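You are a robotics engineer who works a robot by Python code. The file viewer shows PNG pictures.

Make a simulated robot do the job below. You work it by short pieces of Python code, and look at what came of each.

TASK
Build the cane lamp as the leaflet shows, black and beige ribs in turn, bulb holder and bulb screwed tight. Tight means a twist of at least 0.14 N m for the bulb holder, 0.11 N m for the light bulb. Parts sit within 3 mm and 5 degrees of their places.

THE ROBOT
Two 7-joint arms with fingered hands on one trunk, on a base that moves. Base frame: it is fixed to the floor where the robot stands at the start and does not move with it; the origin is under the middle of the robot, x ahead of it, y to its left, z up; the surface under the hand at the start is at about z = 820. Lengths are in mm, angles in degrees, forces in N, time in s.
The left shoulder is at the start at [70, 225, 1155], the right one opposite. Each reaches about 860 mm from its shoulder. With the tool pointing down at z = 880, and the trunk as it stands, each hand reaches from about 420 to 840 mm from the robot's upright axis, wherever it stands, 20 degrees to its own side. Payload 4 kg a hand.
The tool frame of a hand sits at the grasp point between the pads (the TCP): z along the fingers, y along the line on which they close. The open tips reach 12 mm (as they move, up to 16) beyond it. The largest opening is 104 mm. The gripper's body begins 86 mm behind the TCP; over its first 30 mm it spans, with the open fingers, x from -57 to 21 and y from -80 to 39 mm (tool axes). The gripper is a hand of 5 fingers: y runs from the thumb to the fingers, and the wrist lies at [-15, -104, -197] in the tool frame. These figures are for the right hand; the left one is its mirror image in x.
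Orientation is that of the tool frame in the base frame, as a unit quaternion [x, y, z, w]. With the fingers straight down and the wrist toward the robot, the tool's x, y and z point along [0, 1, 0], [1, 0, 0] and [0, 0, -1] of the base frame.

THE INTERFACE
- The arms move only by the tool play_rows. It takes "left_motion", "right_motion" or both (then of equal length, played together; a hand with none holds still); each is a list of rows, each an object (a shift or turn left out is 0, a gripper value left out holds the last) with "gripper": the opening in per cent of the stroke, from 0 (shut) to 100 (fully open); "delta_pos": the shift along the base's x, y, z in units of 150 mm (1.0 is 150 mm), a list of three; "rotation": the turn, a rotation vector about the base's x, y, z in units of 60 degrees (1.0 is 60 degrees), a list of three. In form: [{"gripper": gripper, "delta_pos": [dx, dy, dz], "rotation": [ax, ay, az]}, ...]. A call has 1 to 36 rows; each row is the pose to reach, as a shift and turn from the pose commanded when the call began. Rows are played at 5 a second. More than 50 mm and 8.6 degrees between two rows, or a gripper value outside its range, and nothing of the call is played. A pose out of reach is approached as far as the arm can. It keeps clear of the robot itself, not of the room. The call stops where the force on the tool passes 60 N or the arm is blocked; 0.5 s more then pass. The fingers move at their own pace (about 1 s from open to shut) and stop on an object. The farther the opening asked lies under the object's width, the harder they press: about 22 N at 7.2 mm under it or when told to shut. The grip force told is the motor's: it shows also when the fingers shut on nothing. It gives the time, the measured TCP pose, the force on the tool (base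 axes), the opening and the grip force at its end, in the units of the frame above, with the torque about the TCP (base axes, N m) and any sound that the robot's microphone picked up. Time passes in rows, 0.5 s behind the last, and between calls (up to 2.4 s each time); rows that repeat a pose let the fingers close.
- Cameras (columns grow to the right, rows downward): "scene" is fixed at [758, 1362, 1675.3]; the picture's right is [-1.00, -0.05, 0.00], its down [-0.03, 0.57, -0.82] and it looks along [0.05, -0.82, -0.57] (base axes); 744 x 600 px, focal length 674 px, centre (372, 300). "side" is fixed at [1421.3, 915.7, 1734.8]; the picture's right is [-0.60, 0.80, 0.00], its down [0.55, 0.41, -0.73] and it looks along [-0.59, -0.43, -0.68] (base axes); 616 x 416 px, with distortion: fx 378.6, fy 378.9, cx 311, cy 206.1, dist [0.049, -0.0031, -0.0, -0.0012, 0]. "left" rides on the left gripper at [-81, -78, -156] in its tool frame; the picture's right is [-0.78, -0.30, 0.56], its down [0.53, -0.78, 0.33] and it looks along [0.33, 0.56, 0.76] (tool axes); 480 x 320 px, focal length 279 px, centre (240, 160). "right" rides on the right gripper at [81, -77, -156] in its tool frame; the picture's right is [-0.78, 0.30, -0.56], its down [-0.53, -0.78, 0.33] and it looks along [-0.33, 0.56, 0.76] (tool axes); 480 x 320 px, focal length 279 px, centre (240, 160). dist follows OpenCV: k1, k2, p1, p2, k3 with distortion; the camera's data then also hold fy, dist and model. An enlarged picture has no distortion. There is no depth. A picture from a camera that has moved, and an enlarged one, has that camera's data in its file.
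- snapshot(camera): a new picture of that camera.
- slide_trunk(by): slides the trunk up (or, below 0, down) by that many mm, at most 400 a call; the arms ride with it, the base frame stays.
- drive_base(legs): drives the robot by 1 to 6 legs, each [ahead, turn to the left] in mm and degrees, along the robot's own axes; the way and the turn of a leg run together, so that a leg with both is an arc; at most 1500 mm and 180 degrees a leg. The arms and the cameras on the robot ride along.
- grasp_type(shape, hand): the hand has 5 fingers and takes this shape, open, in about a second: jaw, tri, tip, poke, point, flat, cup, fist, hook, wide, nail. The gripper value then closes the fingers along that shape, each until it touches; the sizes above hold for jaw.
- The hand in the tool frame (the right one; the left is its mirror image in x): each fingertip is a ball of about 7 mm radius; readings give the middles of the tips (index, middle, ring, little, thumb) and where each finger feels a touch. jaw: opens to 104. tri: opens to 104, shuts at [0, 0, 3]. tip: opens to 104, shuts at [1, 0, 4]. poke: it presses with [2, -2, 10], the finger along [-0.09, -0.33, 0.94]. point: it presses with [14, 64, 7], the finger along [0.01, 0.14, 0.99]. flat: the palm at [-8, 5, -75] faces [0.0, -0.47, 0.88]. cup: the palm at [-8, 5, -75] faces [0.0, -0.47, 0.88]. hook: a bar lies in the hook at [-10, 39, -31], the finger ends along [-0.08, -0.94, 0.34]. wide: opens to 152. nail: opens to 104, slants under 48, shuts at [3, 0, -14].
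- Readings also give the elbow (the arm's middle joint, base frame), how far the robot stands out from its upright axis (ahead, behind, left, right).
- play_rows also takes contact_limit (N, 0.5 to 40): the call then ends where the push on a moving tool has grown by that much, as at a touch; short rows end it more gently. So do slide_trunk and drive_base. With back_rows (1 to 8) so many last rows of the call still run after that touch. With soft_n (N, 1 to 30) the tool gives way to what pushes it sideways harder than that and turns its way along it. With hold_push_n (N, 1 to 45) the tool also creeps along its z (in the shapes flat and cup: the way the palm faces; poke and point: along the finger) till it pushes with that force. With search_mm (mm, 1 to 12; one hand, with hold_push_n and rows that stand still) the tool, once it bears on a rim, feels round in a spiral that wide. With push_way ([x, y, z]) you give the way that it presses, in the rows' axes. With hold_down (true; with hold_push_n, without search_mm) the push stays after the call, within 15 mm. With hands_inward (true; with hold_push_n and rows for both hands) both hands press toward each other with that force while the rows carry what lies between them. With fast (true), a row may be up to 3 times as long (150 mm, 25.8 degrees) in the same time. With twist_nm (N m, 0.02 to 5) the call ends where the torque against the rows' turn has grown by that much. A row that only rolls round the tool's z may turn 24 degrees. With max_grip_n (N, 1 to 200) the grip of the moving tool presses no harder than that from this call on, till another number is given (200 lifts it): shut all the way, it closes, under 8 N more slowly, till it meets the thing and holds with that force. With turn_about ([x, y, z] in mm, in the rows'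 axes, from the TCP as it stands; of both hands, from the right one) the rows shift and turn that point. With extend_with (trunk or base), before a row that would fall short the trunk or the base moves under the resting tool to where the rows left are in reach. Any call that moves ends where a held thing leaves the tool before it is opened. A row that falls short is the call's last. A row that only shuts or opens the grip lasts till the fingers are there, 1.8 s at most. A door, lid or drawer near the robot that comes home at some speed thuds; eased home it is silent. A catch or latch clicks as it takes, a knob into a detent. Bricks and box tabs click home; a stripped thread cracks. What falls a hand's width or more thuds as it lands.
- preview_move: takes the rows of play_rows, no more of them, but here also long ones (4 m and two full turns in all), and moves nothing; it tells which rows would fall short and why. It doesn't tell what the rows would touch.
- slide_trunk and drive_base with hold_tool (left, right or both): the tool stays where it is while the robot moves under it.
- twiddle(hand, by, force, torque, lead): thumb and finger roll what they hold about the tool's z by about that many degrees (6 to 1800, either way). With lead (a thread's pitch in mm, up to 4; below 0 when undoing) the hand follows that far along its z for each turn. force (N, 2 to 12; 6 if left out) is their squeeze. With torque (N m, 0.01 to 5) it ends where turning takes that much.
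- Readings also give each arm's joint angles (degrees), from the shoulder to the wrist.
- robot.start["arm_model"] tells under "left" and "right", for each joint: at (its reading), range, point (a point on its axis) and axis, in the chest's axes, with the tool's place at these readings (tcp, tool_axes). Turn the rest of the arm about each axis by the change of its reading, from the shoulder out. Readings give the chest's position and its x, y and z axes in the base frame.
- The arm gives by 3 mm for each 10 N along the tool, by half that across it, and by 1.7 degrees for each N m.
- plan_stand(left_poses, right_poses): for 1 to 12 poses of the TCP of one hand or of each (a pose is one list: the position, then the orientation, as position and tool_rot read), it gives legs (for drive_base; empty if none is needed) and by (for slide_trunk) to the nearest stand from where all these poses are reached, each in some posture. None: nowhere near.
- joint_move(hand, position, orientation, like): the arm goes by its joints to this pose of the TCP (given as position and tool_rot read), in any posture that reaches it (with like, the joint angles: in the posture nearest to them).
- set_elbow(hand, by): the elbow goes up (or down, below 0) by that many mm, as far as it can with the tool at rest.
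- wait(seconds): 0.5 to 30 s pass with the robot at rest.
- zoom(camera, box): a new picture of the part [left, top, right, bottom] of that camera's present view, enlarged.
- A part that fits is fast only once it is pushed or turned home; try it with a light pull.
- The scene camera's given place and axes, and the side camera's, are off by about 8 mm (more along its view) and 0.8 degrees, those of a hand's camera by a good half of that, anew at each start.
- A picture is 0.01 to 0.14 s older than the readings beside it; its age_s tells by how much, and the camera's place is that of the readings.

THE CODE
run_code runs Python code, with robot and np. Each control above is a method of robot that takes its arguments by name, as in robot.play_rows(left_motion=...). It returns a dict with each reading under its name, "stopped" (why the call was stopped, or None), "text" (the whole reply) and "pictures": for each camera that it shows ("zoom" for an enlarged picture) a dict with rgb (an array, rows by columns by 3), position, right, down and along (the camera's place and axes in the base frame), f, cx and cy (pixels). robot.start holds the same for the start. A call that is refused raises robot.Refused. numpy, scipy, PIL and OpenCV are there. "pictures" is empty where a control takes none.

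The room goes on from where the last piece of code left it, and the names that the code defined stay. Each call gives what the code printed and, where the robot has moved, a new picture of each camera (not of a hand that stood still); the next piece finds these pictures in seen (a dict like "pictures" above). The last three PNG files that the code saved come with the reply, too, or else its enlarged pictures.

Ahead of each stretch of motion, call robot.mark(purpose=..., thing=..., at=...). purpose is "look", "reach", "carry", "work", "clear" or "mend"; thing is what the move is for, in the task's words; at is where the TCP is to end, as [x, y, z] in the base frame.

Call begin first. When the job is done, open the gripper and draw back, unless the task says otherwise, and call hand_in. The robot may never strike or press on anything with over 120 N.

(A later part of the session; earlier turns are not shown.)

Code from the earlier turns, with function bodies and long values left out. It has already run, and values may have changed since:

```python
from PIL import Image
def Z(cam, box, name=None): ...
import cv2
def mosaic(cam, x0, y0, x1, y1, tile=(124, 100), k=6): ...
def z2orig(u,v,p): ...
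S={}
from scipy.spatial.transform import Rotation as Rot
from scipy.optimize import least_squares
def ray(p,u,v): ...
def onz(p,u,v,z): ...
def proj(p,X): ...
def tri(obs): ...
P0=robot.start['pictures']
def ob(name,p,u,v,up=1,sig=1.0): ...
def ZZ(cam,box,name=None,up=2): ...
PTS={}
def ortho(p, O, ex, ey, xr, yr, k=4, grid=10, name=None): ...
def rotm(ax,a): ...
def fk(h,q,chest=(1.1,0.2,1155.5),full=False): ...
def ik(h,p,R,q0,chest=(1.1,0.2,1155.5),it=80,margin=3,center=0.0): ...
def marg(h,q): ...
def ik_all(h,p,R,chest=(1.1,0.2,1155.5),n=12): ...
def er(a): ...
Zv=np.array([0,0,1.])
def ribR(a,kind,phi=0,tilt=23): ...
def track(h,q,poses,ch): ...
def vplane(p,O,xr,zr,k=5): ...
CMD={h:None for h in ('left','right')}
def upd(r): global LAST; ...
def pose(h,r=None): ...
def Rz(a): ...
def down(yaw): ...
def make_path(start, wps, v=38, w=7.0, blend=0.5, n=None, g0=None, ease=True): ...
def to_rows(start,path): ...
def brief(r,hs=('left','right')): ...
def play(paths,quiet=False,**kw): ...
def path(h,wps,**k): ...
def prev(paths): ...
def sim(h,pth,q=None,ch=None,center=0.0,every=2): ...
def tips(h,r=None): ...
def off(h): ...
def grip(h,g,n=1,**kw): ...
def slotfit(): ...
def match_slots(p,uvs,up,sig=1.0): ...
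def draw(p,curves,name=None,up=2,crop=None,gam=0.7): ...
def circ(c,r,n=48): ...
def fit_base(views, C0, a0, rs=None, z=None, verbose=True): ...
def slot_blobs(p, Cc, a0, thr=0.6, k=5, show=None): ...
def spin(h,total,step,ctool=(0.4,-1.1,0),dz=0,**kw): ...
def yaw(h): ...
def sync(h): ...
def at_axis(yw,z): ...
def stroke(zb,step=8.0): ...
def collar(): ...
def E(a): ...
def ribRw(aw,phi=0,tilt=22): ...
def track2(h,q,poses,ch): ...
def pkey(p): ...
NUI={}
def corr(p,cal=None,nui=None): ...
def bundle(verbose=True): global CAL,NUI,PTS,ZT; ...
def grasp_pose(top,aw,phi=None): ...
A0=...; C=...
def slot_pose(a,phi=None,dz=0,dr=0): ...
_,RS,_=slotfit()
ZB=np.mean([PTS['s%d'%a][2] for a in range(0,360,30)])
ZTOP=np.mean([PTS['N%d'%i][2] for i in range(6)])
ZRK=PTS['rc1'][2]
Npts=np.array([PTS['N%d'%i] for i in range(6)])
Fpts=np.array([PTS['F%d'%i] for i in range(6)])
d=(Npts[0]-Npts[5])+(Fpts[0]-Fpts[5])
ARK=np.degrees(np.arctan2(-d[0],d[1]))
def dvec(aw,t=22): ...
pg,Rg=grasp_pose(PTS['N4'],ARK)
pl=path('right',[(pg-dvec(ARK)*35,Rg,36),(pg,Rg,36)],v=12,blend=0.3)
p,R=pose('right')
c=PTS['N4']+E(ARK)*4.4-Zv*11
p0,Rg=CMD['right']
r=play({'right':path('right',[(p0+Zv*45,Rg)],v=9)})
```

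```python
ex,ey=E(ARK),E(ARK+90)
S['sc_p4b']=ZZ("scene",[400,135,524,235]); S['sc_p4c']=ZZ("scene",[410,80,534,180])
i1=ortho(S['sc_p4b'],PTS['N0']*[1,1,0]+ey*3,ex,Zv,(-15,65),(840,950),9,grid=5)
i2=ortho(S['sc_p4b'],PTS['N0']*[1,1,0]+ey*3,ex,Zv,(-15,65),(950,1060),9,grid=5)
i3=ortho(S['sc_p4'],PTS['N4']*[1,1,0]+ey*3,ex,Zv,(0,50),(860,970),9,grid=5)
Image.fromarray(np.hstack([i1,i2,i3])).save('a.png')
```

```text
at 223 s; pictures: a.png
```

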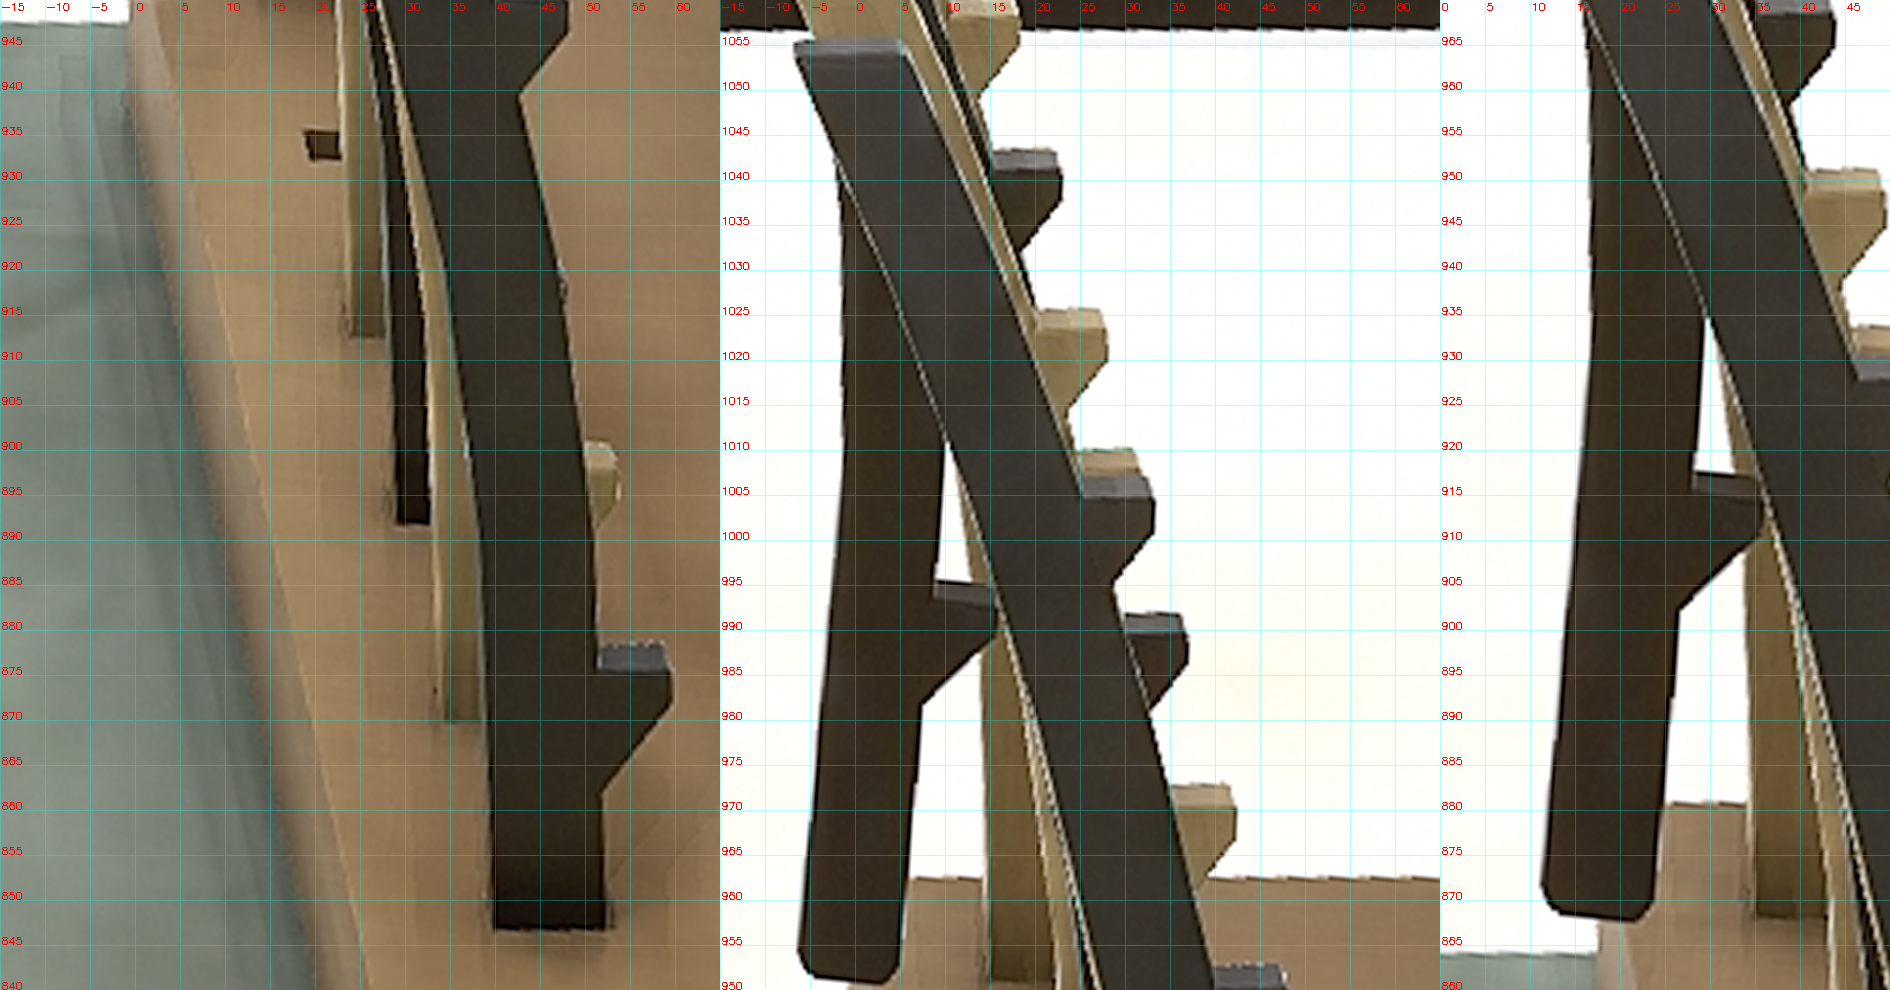

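```python
from scipy.ndimage import map_coordinates, gaussian_filter
_in=np.array([(40.0,826.9),(39.6,847),(39.2,865),(38.6,885),(37.3,900),(34.5,920),(30.3,940),(27.3,952),(22.3,973),(15.7,995),(10,1011),(4.2,1026),(-1.4,1040),(-6.8,1053.7)])
_out=np.array([(52.3,826.9),(51.9,847),(51.6,862),(51.3,875),(51.0,885),(49.5,900),(46.7,920),(42.7,939.5),(39.8,952),(34.9,972),(28.3,995),(25.0,1005),(19.4,1020),(11.3,1040),(5.6,1053.7)])
_not=[np.array(x) for x in ([(51.6,862),(59.6,872),(59.4,875.3),(51.3,875.3)],[(42.7,939.5),(48,946.3),(47.8,949.6),(40.4,949.6)],[(28.4,995),(33.2,1001.3),(33,1004.8),(25.1,1004.8)])]
def _up(P,a=np.radians(1.2)):
    Q=P-[46.15,826.9]; return np.stack([Q[:,0]*np.cos(a)+Q[:,1]*np.sin(a),-Q[:,0]*np.sin(a)+Q[:,1]*np.cos(a)],1)
RIN,ROUT,RNOT=_up(_in),_up(_out),[_up(x) for x in _not]; RIN[0,1]=ROUT[0,1]=0
RTH=6.0
RTOPC=np.array([(RIN[-1,0]+ROUT[-1,0])/2,0,(RIN[-1,1]+ROUT[-1,1])/2]); RPIN=RTOPC+[4.2,0,-11]; print(RTOPC,RPIN)
def ribframe(aw,lean=0):  # lean>0: top inward
    return Rz(aw)@rotm([0,1,0],-np.radians(lean))
def rib_wire(o,Rr):
    out=[]
    for y in (-RTH/2,RTH/2):
        P=np.vstack([RIN,ROUT[::-1],RIN[:1]]); out.append(o+np.stack([P[:,0],y+0*P[:,0],P[:,1]],1)@Rr.T)
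        for P in RNOT: out.append(o+np.stack([P[:,0],y+0*P[:,0],P[:,1]],1)@Rr.T)
    return out
def rib_samples(o,Rr,cam,zmax=205):
    cl=Rr.T@(cam-o); s=np.sign(cl[1]); P=[];T=[]
    def add(p2,t2,n2):
        vis=n2@(cl[[0,2]]-p2)>0; y=(-s if vis else s)*(RTH/2-0.25)
        P.append([p2[0],y,p2[1]]); T.append([t2[0],0,t2[1]])
    zs=np.concatenate([np.arange(3,30,1.5),np.arange(30,zmax,4)])
    for prof,sg in ((RIN,-1),(ROUT,1)):
        for z in zs:
            if sg>0 and any(n[0,1]-3<z<n[2,1]+9 for n in RNOT): continue
            x=np.interp(z,prof[:,1],prof[:,0]); t=np.array([np.interp(z+2,prof[:,1],prof[:,0])-np.interp(z-2,prof[:,1],prof[:,0]),4]); t/=np.linalg.norm(t)
            add(np.array([x,z]),t,sg*np.array([t[1],-t[0]]))
    for x in np.linspace(-3.5,3.5,6): P.append([x,s*(RTH/2-0.8),0.25]); T.append([1,0,0])
    if abs(cl[0])>0.5*abs(cl[1]):
        for y in np.linspace(-1.2,1.2,3): P.append([np.sign(cl[0])*5.3,y,0.4]); T.append([0,1,0])
    return np.array(P),np.array(T)
PLACED={}
def spine(o,Rr,z0=0):
    z=np.arange(z0,228,3.); x=(np.interp(z,RIN[:,1],RIN[:,0])+np.interp(z,ROUT[:,1],ROUT[:,0]))/2
    return o+np.stack([x,0*x,z],1)@Rr.T
def placed_pose(a): return C*[1,1,0]+E(A0+a)*(RS+0.2)+Zv*(ZB-20),ribframe(A0+a,1.2)
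def occluded(X,cam,others=(),rad=7.0):
    d=cam-X; L=np.linalg.norm(d,axis=1); d=d/L[:,None]; occ=np.zeros(len(X),bool)
    ts=np.arange(2,330,3.)
    Q=X[:,None,:]+ts[None,:,None]*d[:,None,:]; rr=np.linalg.norm(Q[...,:2]-C[:2],axis=2)
    occ|=((rr<37.5)&(Q[...,2]<ZB+126)&(Q[...,2]>ZB)).any(1)
    sp=[spine(*placed_pose(a),20) for a in PLACED]+list(others)
    if sp:
        Sx=np.vstack(sp); V=Sx[None]-X[:,None]; t=(V*d[:,None]).sum(2); dist=np.linalg.norm(V-t[...,None]*d[:,None],axis=2)
        occ|=((dist<rad)&(t>-4)).any(1)
    return occ
def edge_search(p,uv,nrm,rng,mode=None):
    if 'sm' not in p: p['sm']=gaussian_filter((p['rgb']/255.)**0.6,(0.8,0.8,0))
    im=p['sm']; s=np.arange(-rng-1,rng+1.01,0.25)
    U=uv[:,None,:]+s[None,:,None]*nrm[:,None,:]-0.5
    val=np.stack([map_coordinates(im[...,k],[U[...,1],U[...,0]],order=1,mode='nearest') for k in range(3)],-1)
    g=np.linalg.norm(val[:,8:]-val[:,:-8],axis=2); sc=s[4:-4]
    w=g*np.exp(-0.5*(sc/(0.8*rng))**2); i=w.argmax(1)
    ok=(uv[:,0]>3)&(uv[:,0]<im.shape[1]-3)&(uv[:,1]>3)&(uv[:,1]<im.shape[0]-3)&(i>0)&(i<len(sc)-1)
    gm=g[np.arange(len(i)),i]
    return sc[i],ok*np.clip((gm-0.03)/0.06,0,1)
def normals(c,X,T):
    uv=proj(c,X); t=proj(c,X+T*0.5)-uv; t/=np.linalg.norm(t,axis=1)[:,None]+1e-9
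    return uv,np.stack([-t[:,1],t[:,0]],1)
def fit_rib(pics,o,Rr,sig_pin=1.0,sig_rot=(3,3,1.5),ranges=(4,3,2,1.2,0.8),others=(),zmin=None,verbose=True,zmax=205):
    pin0=o+Rr@RPIN; x=np.zeros(6); cs=[corr(p) for p in pics]
    def P_(x): R=Rr@Rot.from_rotvec(np.radians(x[3:])).as_matrix(); return pin0+x[:3]-R@RPIN,R
    for rg in ranges:
        o1,R1=P_(x); data=[]
        for p,c in zip(pics,cs):
            P,T=rib_samples(o1,R1,c['position'],zmax); X=o1+P@R1.T
            k=~occluded(X,c['position'],others)
            if zmin is not None: k&=X[:,2]>zmin
            P,T,X=P[k],T[k],X[k]
            if len(P)==0: continue
            uv,n=normals(c,X,T@R1.T); sc=c['f']/np.mean((X-c['position'])@c['along'])
            s,w=edge_search(p,uv,n,max(2,rg*sc)); data.append((c,P,uv+n*s[:,None],n,w,sc))
        def f(x):
            o1,R1=P_(x)
            return np.concatenate([((proj(c,o1+P@R1.T)-tg)*n).sum(1)/sc*w/0.35 for c,P,tg,n,w,sc in data]+[x[:3]/sig_pin*2,x[3:]/np.array(sig_rot)*2])
        s=least_squares(f,x,loss='cauchy'); x=s.x
    if verbose: print('rib fit',x,'med res %.2f'%(np.median(np.abs(s.fun))*0.35),[int(d[4].sum()) for d in data])
    return P_(x)
def view(p,curves,Xc,half=30,size=560,gam=0.6):
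    c=corr(p); u=proj(c,Xc); sc=c['f']/((Xc-c['position'])@c['along']); k=size/(2*half*sc)
    M=np.array([[k,0,size/2-k*(u[0]-0.5)],[0,k,size/2-k*(u[1]-0.5)]])
    im=cv2.warpAffine((255*(p['rgb']/255.)**gam).astype(np.uint8),M,(size,size),flags=cv2.INTER_CUBIC)
    for X,col in curves:
        uv=(proj(c,X)-u)*k+size/2
        cv2.polylines(im,[np.int32(uv*16)],False,col,1,cv2.LINE_AA,4)
    return im
def ZAt(cam,X,ref,w=None):
    # 6x enlarged picture about a point
    c=corr(ref); u=proj(c,X); u=(u-[ref['cx'],ref['cy']])*P0[cam]['f']/ref['f']+[P0[cam]['cx'],P0[cam]['cy']]
    H,W=P0[cam]['rgb'].shape[:2]; w=w or W/6+1; h=w*H/W
    l=int(np.clip(u[0]-w/2,0,W-w)); t=int(np.clip(u[1]-h/2,0,H-h))
    return ZZ(cam,[l,t,int(l+w),int(t+h)])
p,R=pose('right'); Rr=ribframe(ARK,1.2-6.5); pin=PTS['N4']+ex*2.4+Zv*(45-11); o=pin-Rr@RPIN
S['r_p4g']=ZZ("right",[20,195,210,320])
pics=[S['sc_p4'],S['sc_p4c'],S['r_p4g']]
oth=[spine(PTS[n]-ribframe(ARK,1.2)@RTOPC,ribframe(ARK,1.2),20) for n in ('N0','N1','N2','N3')]
o,Rr=fit_rib(pics,o,Rr,others=oth)
print('foot',o,'in tool',R.T@(o-p),'rot',Rot.from_matrix(ribframe(ARK).T@Rr).as_rotvec()*57.3)
cv=[(w,(0,255,255)) for w in rib_wire(o,Rr)]
Image.fromarray(np.hstack([view(S['sc_p4'],cv,o+Zv*60,80,800),view(S['r_p4g'],cv,o+Zv*100,90,800)])).save('a.png')
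```

```text
[-41.99   0.   227.73] [-37.79   0.   216.73]
rib fit [-0.46  0.26 -2.53 -0.83  0.59  0.28] med res 0.11 [81, 59, 113]
foot [ 622.17 -359.42  865.64] in tool [ 69.33 -70.65 202.15] rot [-0.82  5.89  0.32]
at 223 s; pictures: a.png
```

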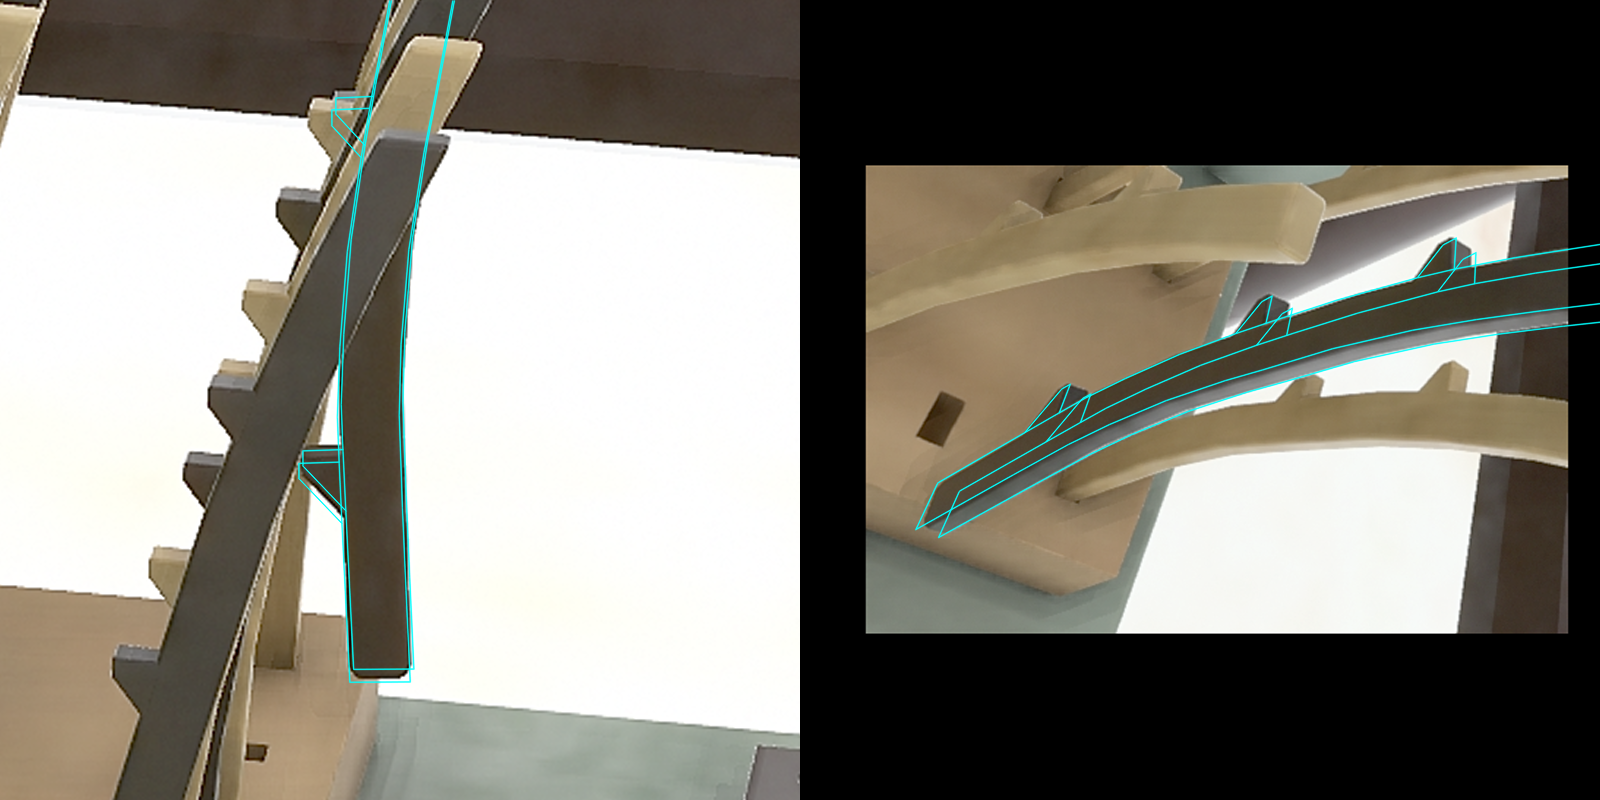

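```python
def to_rows(start,path):
    rows=[]; pv=np.zeros(3)
    for p,R,g in path:
        v=Rot.from_matrix(R@start[1].T).as_rotvec(); n=np.linalg.norm(v)
        if n>1e-6:
            v2=v*(1-2*np.pi/n)
            if np.linalg.norm(v2-pv)<np.linalg.norm(v-pv): v=v2
        pv=v
        d={'delta_pos':[float(x) for x in (p-start[0])/150],'rotation':[float(x) for x in np.degrees(v)/60]}
        if g is not None: d['gripper']=float(np.clip(g,0,100))
        rows.append(d)
    return rows
SL,SW,RRIM=13.2,7.2,104.0
def base_samples(cam,held=()):
    P=[];T=[]
    for a in range(0,360,30):
        if a in PLACED: continue
        e,t=E(a),E(a+90); c=e*RS
        for u in np.linspace(-5,5,6):
            for s in (-1,1): P.append(c+e*u+t*s*SW/2); T.append(e)
        for u in np.linspace(-2,2,4):
            for s in (-1,1): P.append(c+t*u+e*s*SL/2); T.append(t)
    return np.array(P),np.array(T)
def fit_base_auto(pics,held=(),ranges=(2.0,1.2,0.8),verbose=True):
    global C,A0
    x=np.zeros(3); cs=[corr(p) for p in pics]; C0=C*[1,1,0]+Zv*ZB; a0=A0
    for rg in ranges:
        Rb=Rz(a0+x[2]); cb=C0+[x[0],x[1],0]; data=[]
        for p,c in zip(pics,cs):
            P,T=base_samples(c['position']); X=cb+P@Rb.T; k=~occluded(X,c['position'],held,8); P,T,X=P[k],T[k],X[k]
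            uv,n=normals(c,X,T@Rb.T); sc=c['f']/np.mean((X-c['position'])@c['along'])
            s,w=edge_search(p,uv,n,max(1.8,rg*sc*0.7)); data.append((c,P,uv+n*s[:,None],n,w,sc))
        f=lambda x:np.concatenate([((proj(c,C0+[x[0],x[1],0]+P@Rz(a0+x[2]).T)-tg)*n).sum(1)/sc*w/0.3 for c,P,tg,n,w,sc in data]+[x/5])
        s=least_squares(f,x,loss='cauchy'); x=s.x
    C=C0+[x[0],x[1],0]; A0=a0+x[2]
    if verbose: print('base',C,A0,'moved',x,'res %.2f'%(np.median(np.abs(s.fun))*0.3),[int(d[4].sum()) for d in data])
def fit_cam(pics,held=(),ranges=(4,2.5,1.5,1.0),verbose=True,rim=True):
    key=pkey(pics[0]); x=NUI.get(key,np.zeros(6)).copy()
    for rg in ranges:
        data=[]
        for p in pics:
            c=corr(p,nui={key:x}); P,T=base_samples(c['position']); X=C+P@Rz(A0).T; T=T@Rz(A0).T
            if rim:
                aa=np.arange(0,360,3); X=np.vstack([X,[C+E(a)*RRIM for a in aa]]); T=np.vstack([T,[E(a+90) for a in aa]])
            k=~occluded(X,c['position'],held,8); X,T=X[k],T[k]
            uv,n=normals(c,X,T); sc=c['f']/np.mean((X-c['position'])@c['along'])
            s,w=edge_search(p,uv,n,max(1.8,rg*sc*0.8)); data.append((p,X,uv+n*s[:,None],n,w,sc))
        f=lambda x:np.concatenate([((proj(corr(p,nui={key:x}),X)-tg)*n).sum(1)/sc*w/0.3 for p,X,tg,n,w,sc in data]+[2*x/np.array([1.5,1.5,1.5,.25,.25,.25])])
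        s=least_squares(f,x,loss='cauchy'); x=s.x
    NUI[key]=x
    if verbose: print('cam',x,'res %.2f'%(np.median(np.abs(s.fun[np.abs(s.fun)>1e-9]))*0.3),[int(d[4].sum()) for d in data])
def base_wire():
    out=[circ(C,RRIM,120)]
    for a in range(0,360,30):
        e,t=E(A0+a),E(A0+a+90); out.append(np.array([C+e*(RS+u*SL/2)+t*v*SW/2 for u,v in ((-1,-1),(1,-1),(1,1),(-1,1),(-1,-1))]))
    return out
C=C*[1,1,0]+Zv*ZB+[0.9,0.2,0]; A0+=0.15
fit_base_auto([S['sc_t5'],S['s_t5']])
def in_tool(o,Rr,h='right'):
    p,R=pose(h); return R.T@(o-p),R.T@Rr
def tool_for(o,Rr,hold=None):
    ot,Rt=HOLD if hold is None else hold; R=Rr@Rt.T; return o-R@ot,R
HOLD=in_tool(o,Rr); print(HOLD)
LEAN=0.5
def at_slot(a,h,dr=0): return tool_for(C+E(A0+a)*(RS+dr)+Zv*h,ribframe(A0+a,LEAN))
w1=tool_for(o-ex*70+Zv*22,ribframe(ARK-5,-3)); w2=at_slot(-30,30,12); w3=at_slot(-30,7)
pl=path('right',[w1,w2,w3],v=20,w=5,blend=0.45); print(len(pl)); prev({'right':pl})
r=play({'right':pl})
def hover_pics(a):
    X=C+E(A0+a)*RS; ref=ZZ('right',[0,0,480,320])
    Hp={'ref':ref,'rw':ZAt('right',X+Zv*15,ref,230),'rz':ZAt('right',X+Zv*10,ref,100),
        'sc':ZZ('scene',[470,140,595,241]),'sd':ZZ('side',[182,76,286,146]),'sc2':ZZ('scene',[470,90,595,191])}
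    return Hp
Hp=hover_pics(-30)
Image.fromarray(cv2.resize(Hp['rw']['rgb'],None,fx=2.5,fy=2.5,interpolation=cv2.INTER_CUBIC)).save('a.png'); Image.fromarray(Hp['sc']['rgb']).save('b.png')
```

```text
base [ 428.66 -250.15  853.32] -12.516088983470386 moved [ 0.02  0.27 -0.13] res 0.13 [203, 204]
(array([ 69.33, -70.65, 202.15]), array([[ 0.17,  0.94, -0.29],
       [ 0.88, -0.01,  0.47],
       [ 0.44, -0.33, -0.84]]))
14
every row is in reach
right fingertips at the last pose, as now bent (base frame): [[465.0, -283.0, 1081.0], [444.0, -249.0, 1133.0], [430.0, -254.0, 1142.0], [420.0, -257.0, 1149.0], [450.0, -270.0, 1074.0]]
t226.2 right [ 459.9 -277.  1081.8] err [ 1.05  0.44 -0.05] [-0.04  0.29  0.09] F [0.9, -0.1, -0.6] M [-0.01, 0.03, 0.02] w 5.5 gf 11.9 q [  12   21  -40  114  -48 -111   61] elb [ 150 -330 1125]
    right_touch: [[1.0, 3.1, 4.9], -, -, -, [0.4, -8.6, 3.2]]
    right joints allow a turn about the tool's z of: [50.0, -310.0]
at 226 s; pictures: scene, right, side, a.png, b.png
```

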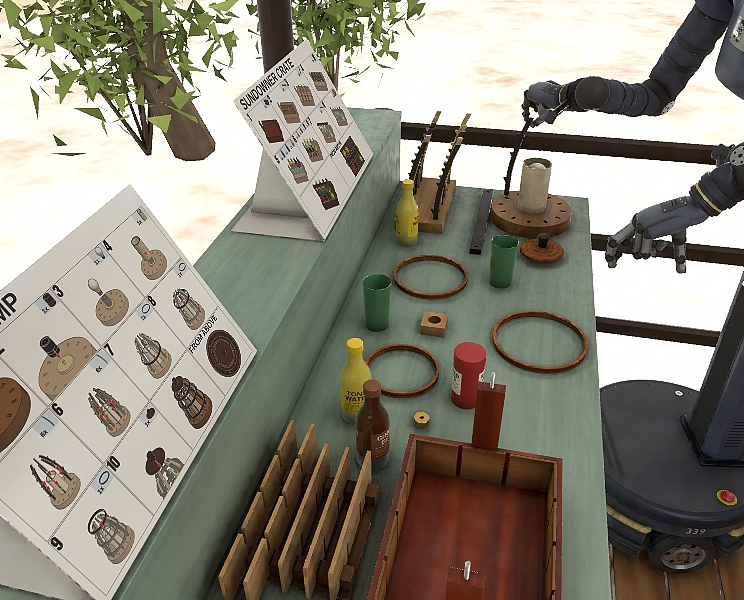

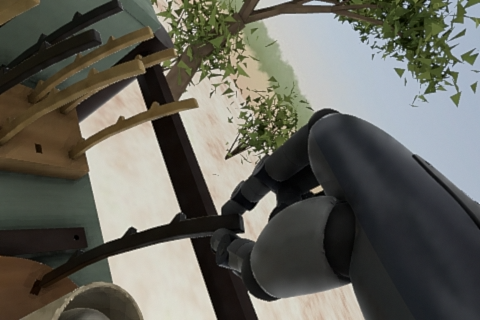

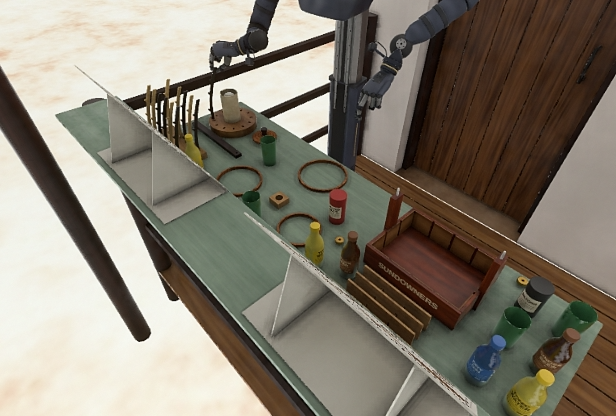

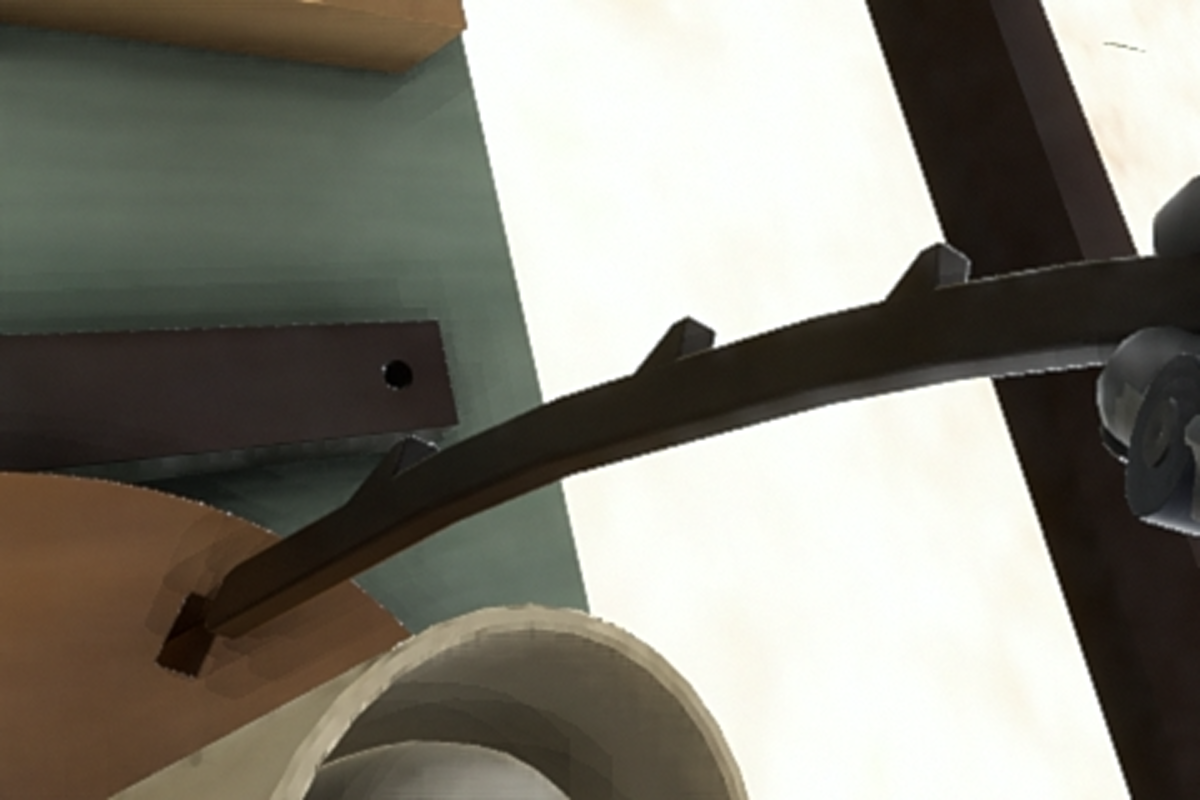

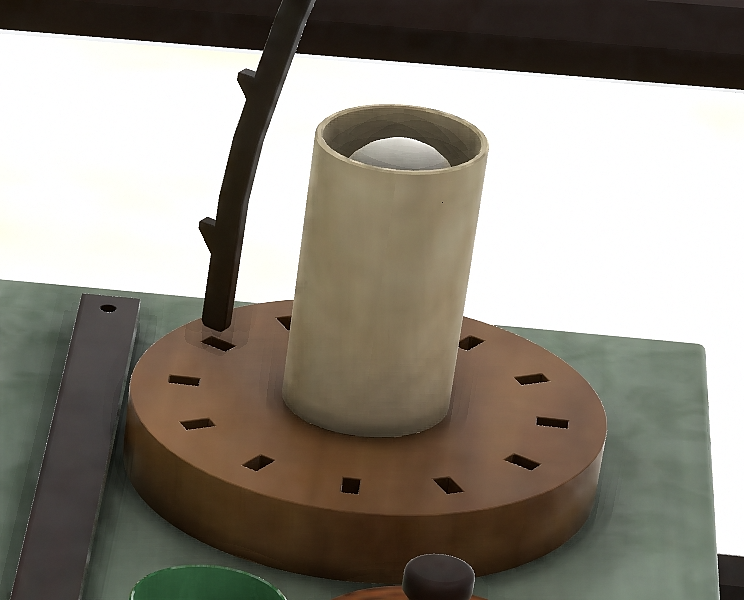

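```python
def measure(a,Hp,name='a.png',guess=None,**kw):
    p,R=pose('right')
    o,Rr=(p+R@HOLD[0],R@HOLD[1]) if guess is None else guess
    held=[spine(o,Rr)]
    fit_base_auto([Hp['sc'],Hp['sd']],held)
    fit_cam([Hp['rw'],Hp['rz']],[spine(o,Rr,6)])
    o,Rr=fit_rib([Hp['sc'],Hp['sd'],Hp['rw'],Hp['rz'],Hp['sc2']],o,Rr,zmin=ZB+1,**kw)
    F=ribframe(A0+a); X=C+E(A0+a)*RS
    print('foot rel slot (radial,tang,h)',F.T@(o-X),'rot(roll,lean out,yaw)',np.degrees(Rot.from_matrix(F.T@Rr).as_rotvec()))
    cv=[(w,(0,255,255)) for w in rib_wire(o,Rr)]+[(w,(0,255,0)) for w in base_wire()]
    top=np.hstack([view(Hp[k],cv,X+Zv*12,26,480) for k in ('sc','sd','rz')])
    bot=np.hstack([view(Hp[k],[],X+Zv*12,26,480) for k in ('sc','sd','rz')])
    Image.fromarray(np.vstack([top,bot])).save(name)
    return o,Rr
o,Rr=measure(-30,Hp)
```

```text
base [ 428.66 -250.07  853.32] -12.484939629820238 moved [0.01 0.08 0.03] res 0.13 [193, 194]
cam [ 0.22 -0.19  0.04  0.04  0.05  0.  ] res 0.07 [21, 22]
rib fit [-0.77  2.18 -0.89 -0.15 -1.41 -2.04] med res 0.11 [99, 107, 112, 58, 90]
foot rel slot (radial,tang,h) [ 3.04 -0.79  6.96] rot(roll,lean out,yaw) [-0.37 -1.73 -1.98]
at 226 s; pictures: a.png
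```

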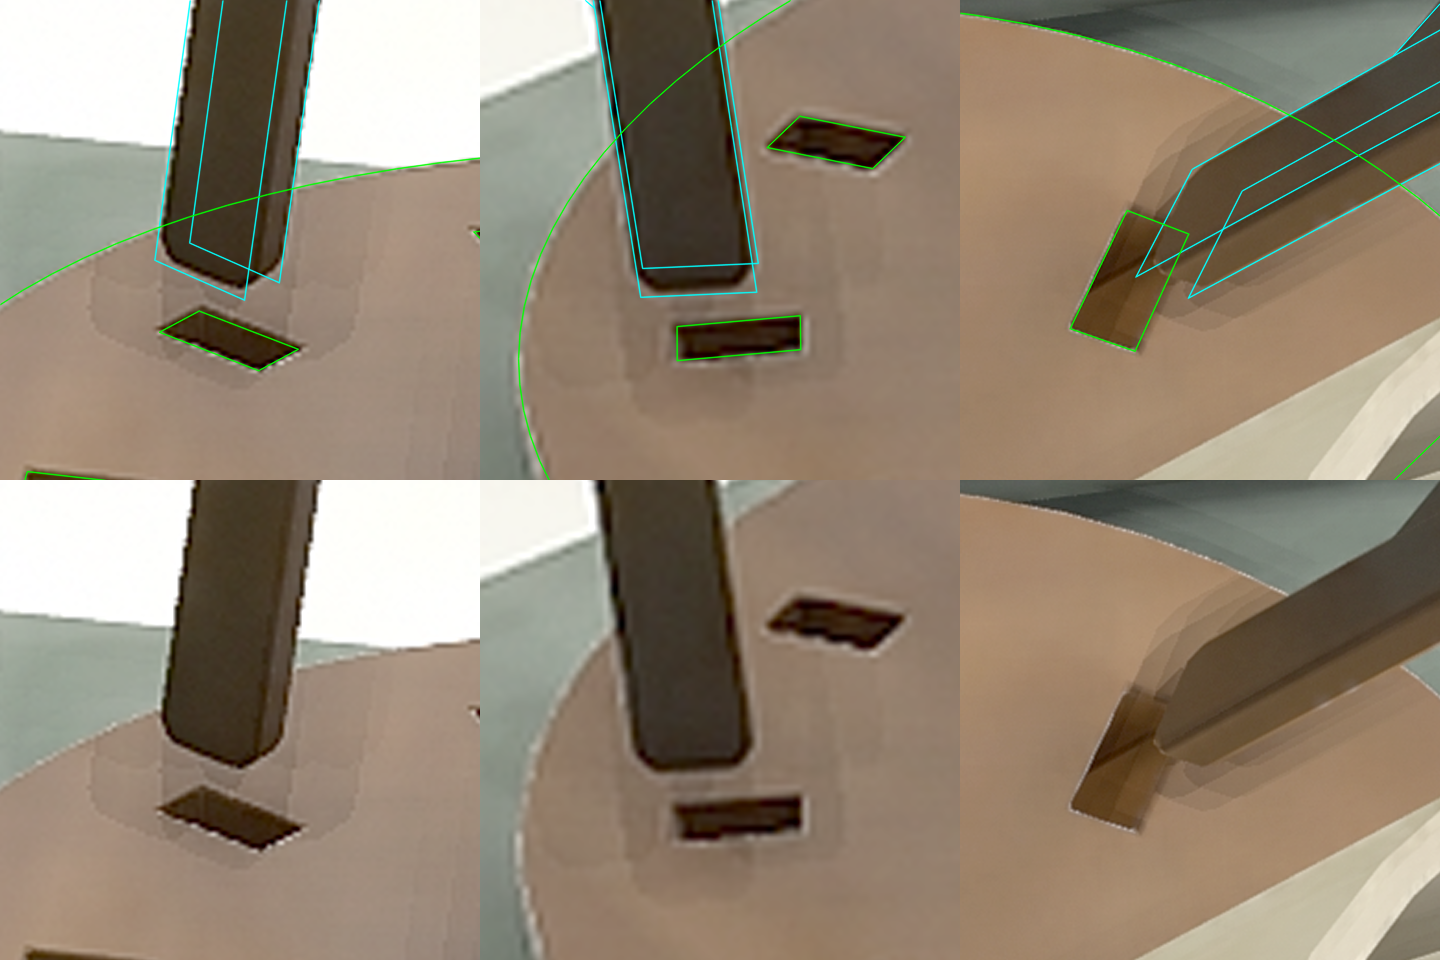

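```python
def insert(a,o,Rr,depth=22.5,lean=0.7,lim=2.5):
    p,R=CMD['right']; hold=(R.T@(o-p),R.T@Rr); X=C+E(A0+a)*RS; F=ribframe(A0+a,lean)
    h0=o[2]-ZB; t1=tool_for(X+Zv*min(h0,3.5),F,hold)
    pl=make_path(CMD['right'],[t1],n=3)
    pl+=[tool_for(X+Zv*h,F,hold)+(None,) for h in np.concatenate([[2.5,1,-0.5,-2,-4],np.arange(-7,-17,-3.),np.arange(-18,-depth-0.1,-1.5)])]
    z0=pose('right')[0][2]
    r=play({'right':pl},contact_limit=lim)
    print('went down',z0-pose('right')[0][2],'needed',h0+20)
    return r
r=insert(-30,o,Rr)
def check(a,name='a.png',lean=1.0):
    Hq={'sc':ZZ('scene',[470,140,595,241]),'sd':ZZ('side',[182,76,286,146]),'sc2':ZZ('scene',[470,90,595,191]),'sd2':ZZ('side',[178,50,282,120])}
    o,Rr=placed_pose(a); Rr=ribframe(A0+a,lean)
    cv=[(w,(0,255,255)) for w in rib_wire(o,Rr)]; X=C+E(A0+a)*RS
    Image.fromarray(np.hstack([view(Hq['sc'],cv,X+Zv*22,35,480),view(Hq['sd'],cv,X+Zv*22,35,480),view(Hq['sc2'],cv,o+Rr@RTOPC-Zv*30,50,480),view(Hq['sd2'],cv,o+Rr@RTOPC-Zv*30,50,480)])).save(name)
    return Hq
Hq=check(-30)
```

```text
STOPPED: stopped in row 16 (right hand): the force on the tool changed by as much as was asked; the commanded pose now lies on the row's line, as far along as the tool got
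t230.0 right [ 458.8 -278.5 1056.3] err [0. 0. 0.] [0. 0. 0.] F [-0.4, 0.7, 2.0] M [-0.01, -0.02, -0.02] w 5.4 gf 11.7 q [  2  12 -29 112 -56 -97  57] elb [ 100 -286 1103]
    right_touch: [[1.4, 3.6, 3.5], -, -, -, [0.7, -7.9, 2.0]]
    right joints allow a turn about the tool's z of: [60.0, -310.0]
    stopped in row 16 (right hand): the force on the tool changed by as much as was asked; the commanded pose now lies on the row's line, as far along as the tool got
went down 25.5 needed 26.96344562975787
at 230 s; pictures: scene, right, side, a.png
```

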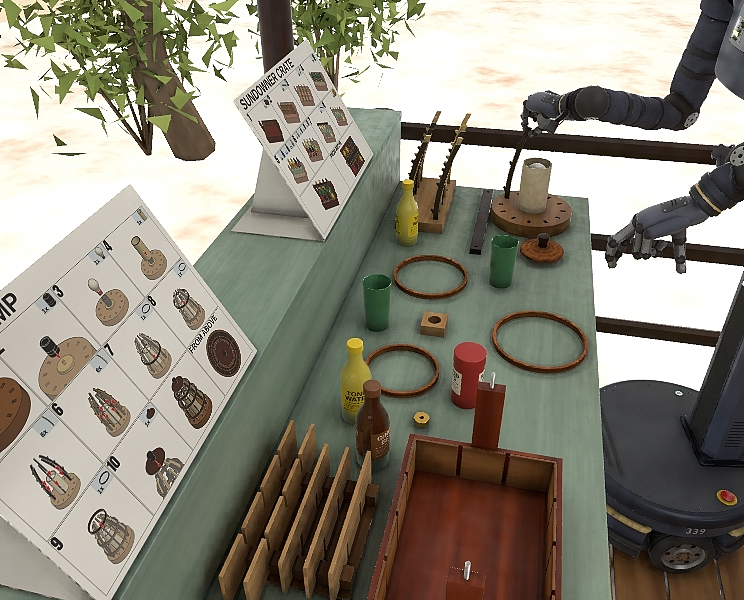

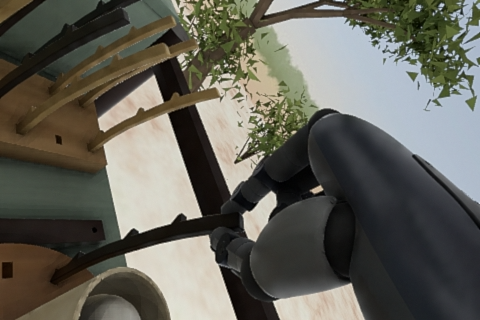

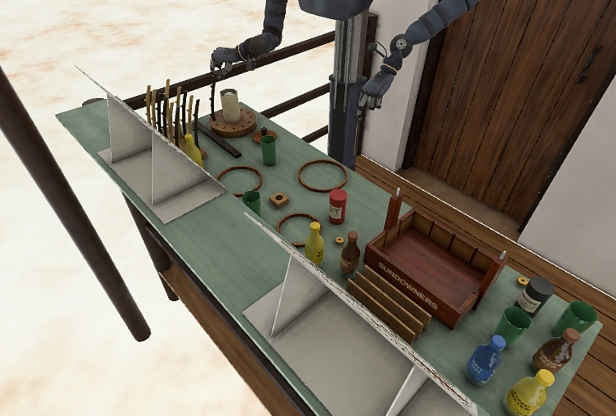

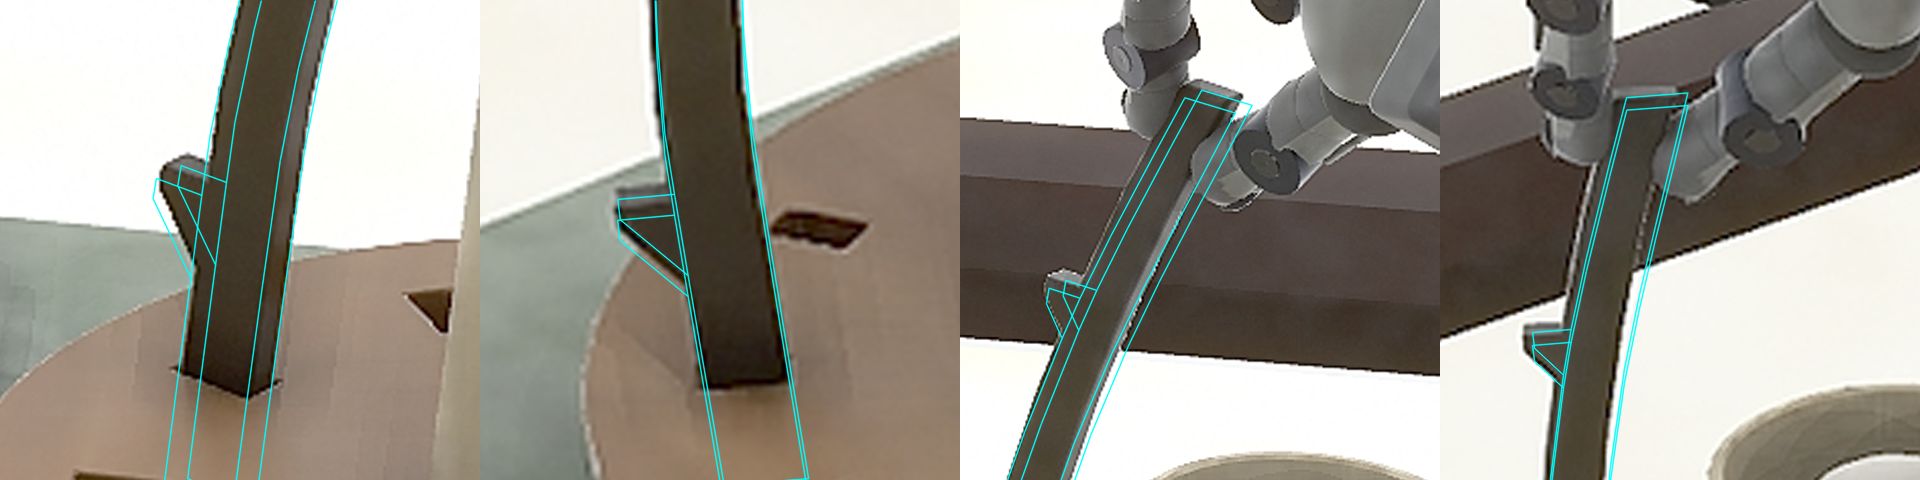

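```python
robot.mark(purpose='work',thing='black rib',at=[459,-278,1054])
p0,R=CMD['right']
r=play({'right':[(p0-Zv*z,R,None) for z in (0.7,1.4,2.1,2.8,3.5,4.2)]},contact_limit=5)
Hq=check(-30)
o,Rr=placed_pose(-30); o2,R2=fit_rib([Hq['sc'],Hq['sd'],Hq['sc2'],Hq['sd2']],o,Rr,sig_pin=3,zmin=ZB+2)
print(ribframe(A0-30).T@(o2-C-E(A0-30)*RS),np.degrees(Rot.from_matrix(ribframe(A0-30).T@R2).as_rotvec()))
```

```text
t231.4 right [ 456.9 -278.4 1054.9] err [-1.9  0.1  2.8] [-0.17  0.07  0.01] F [-0.8, 0.7, 4.7] M [0.0, -0.02, -0.02] w 5.6 gf 12.1 q [  2  12 -29 111 -56 -97  57] elb [  96 -283 1104]
    right_touch: [[1.5, 3.6, 4.0], -, -, -, [-0.7, -8.3, 1.2]]
    right joints allow a turn about the tool's z of: [60.0, -300.0]
rib fit [ 0.77 -1.95  0.57  0.52  0.54 -2.07] med res 0.11 [73, 80, 64, 79]
[  0.05  -0.28 -19.82] [ 0.54 -0.66 -2.06]
at 231 s; pictures: scene, side, a.png
```

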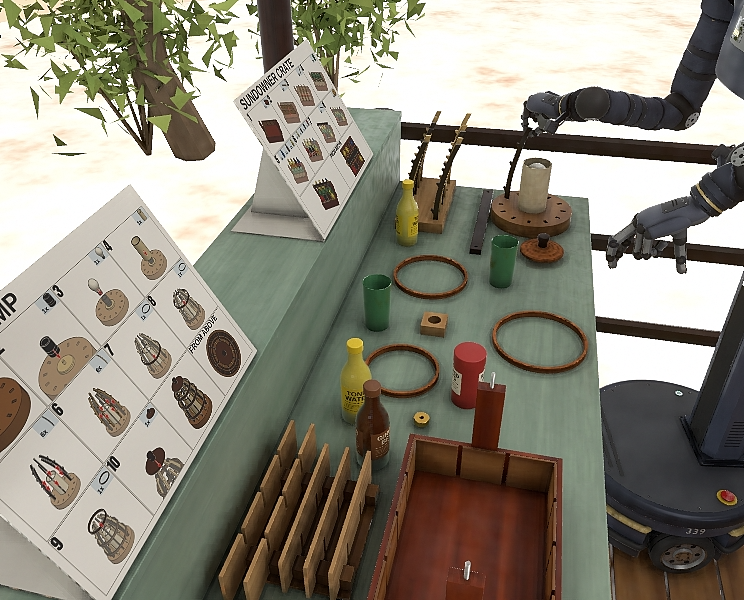

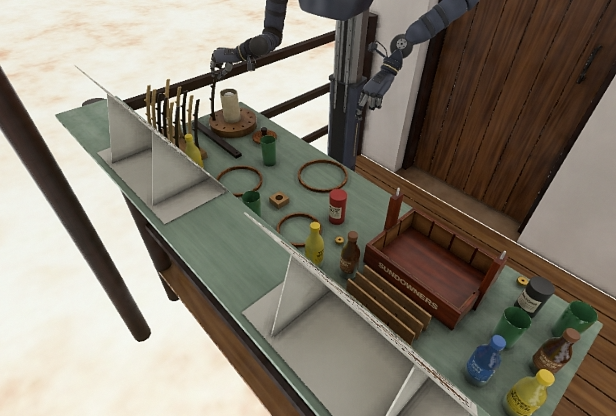

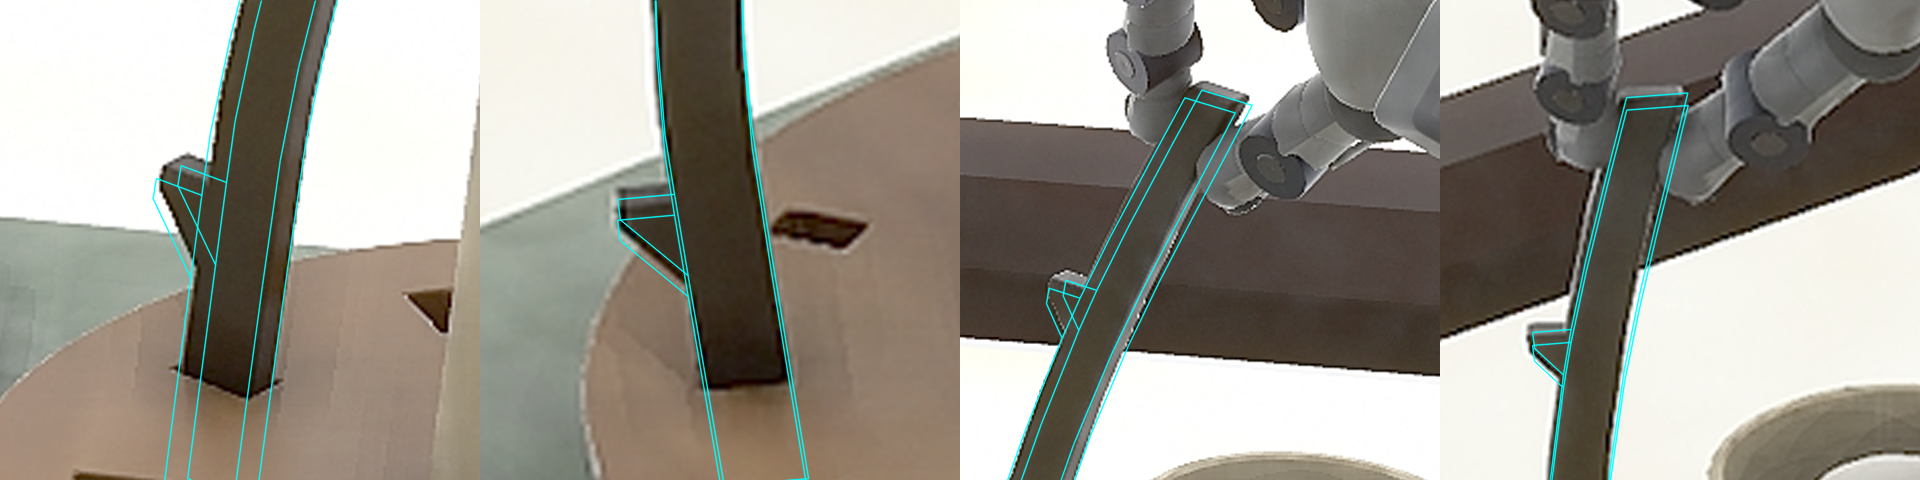

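```python
PLACED[330]='black'
S['th_sc']=ZZ('scene',[500,70,624,170],'a.png',2); S['th_sd']=ZZ('side',[185,30,289,100],'b.png',2); S['th_r']=ZZ('right',[190,170,350,310],'c.png',2)
```

```text
at 231 s; pictures: a.png, b.png, c.png
```

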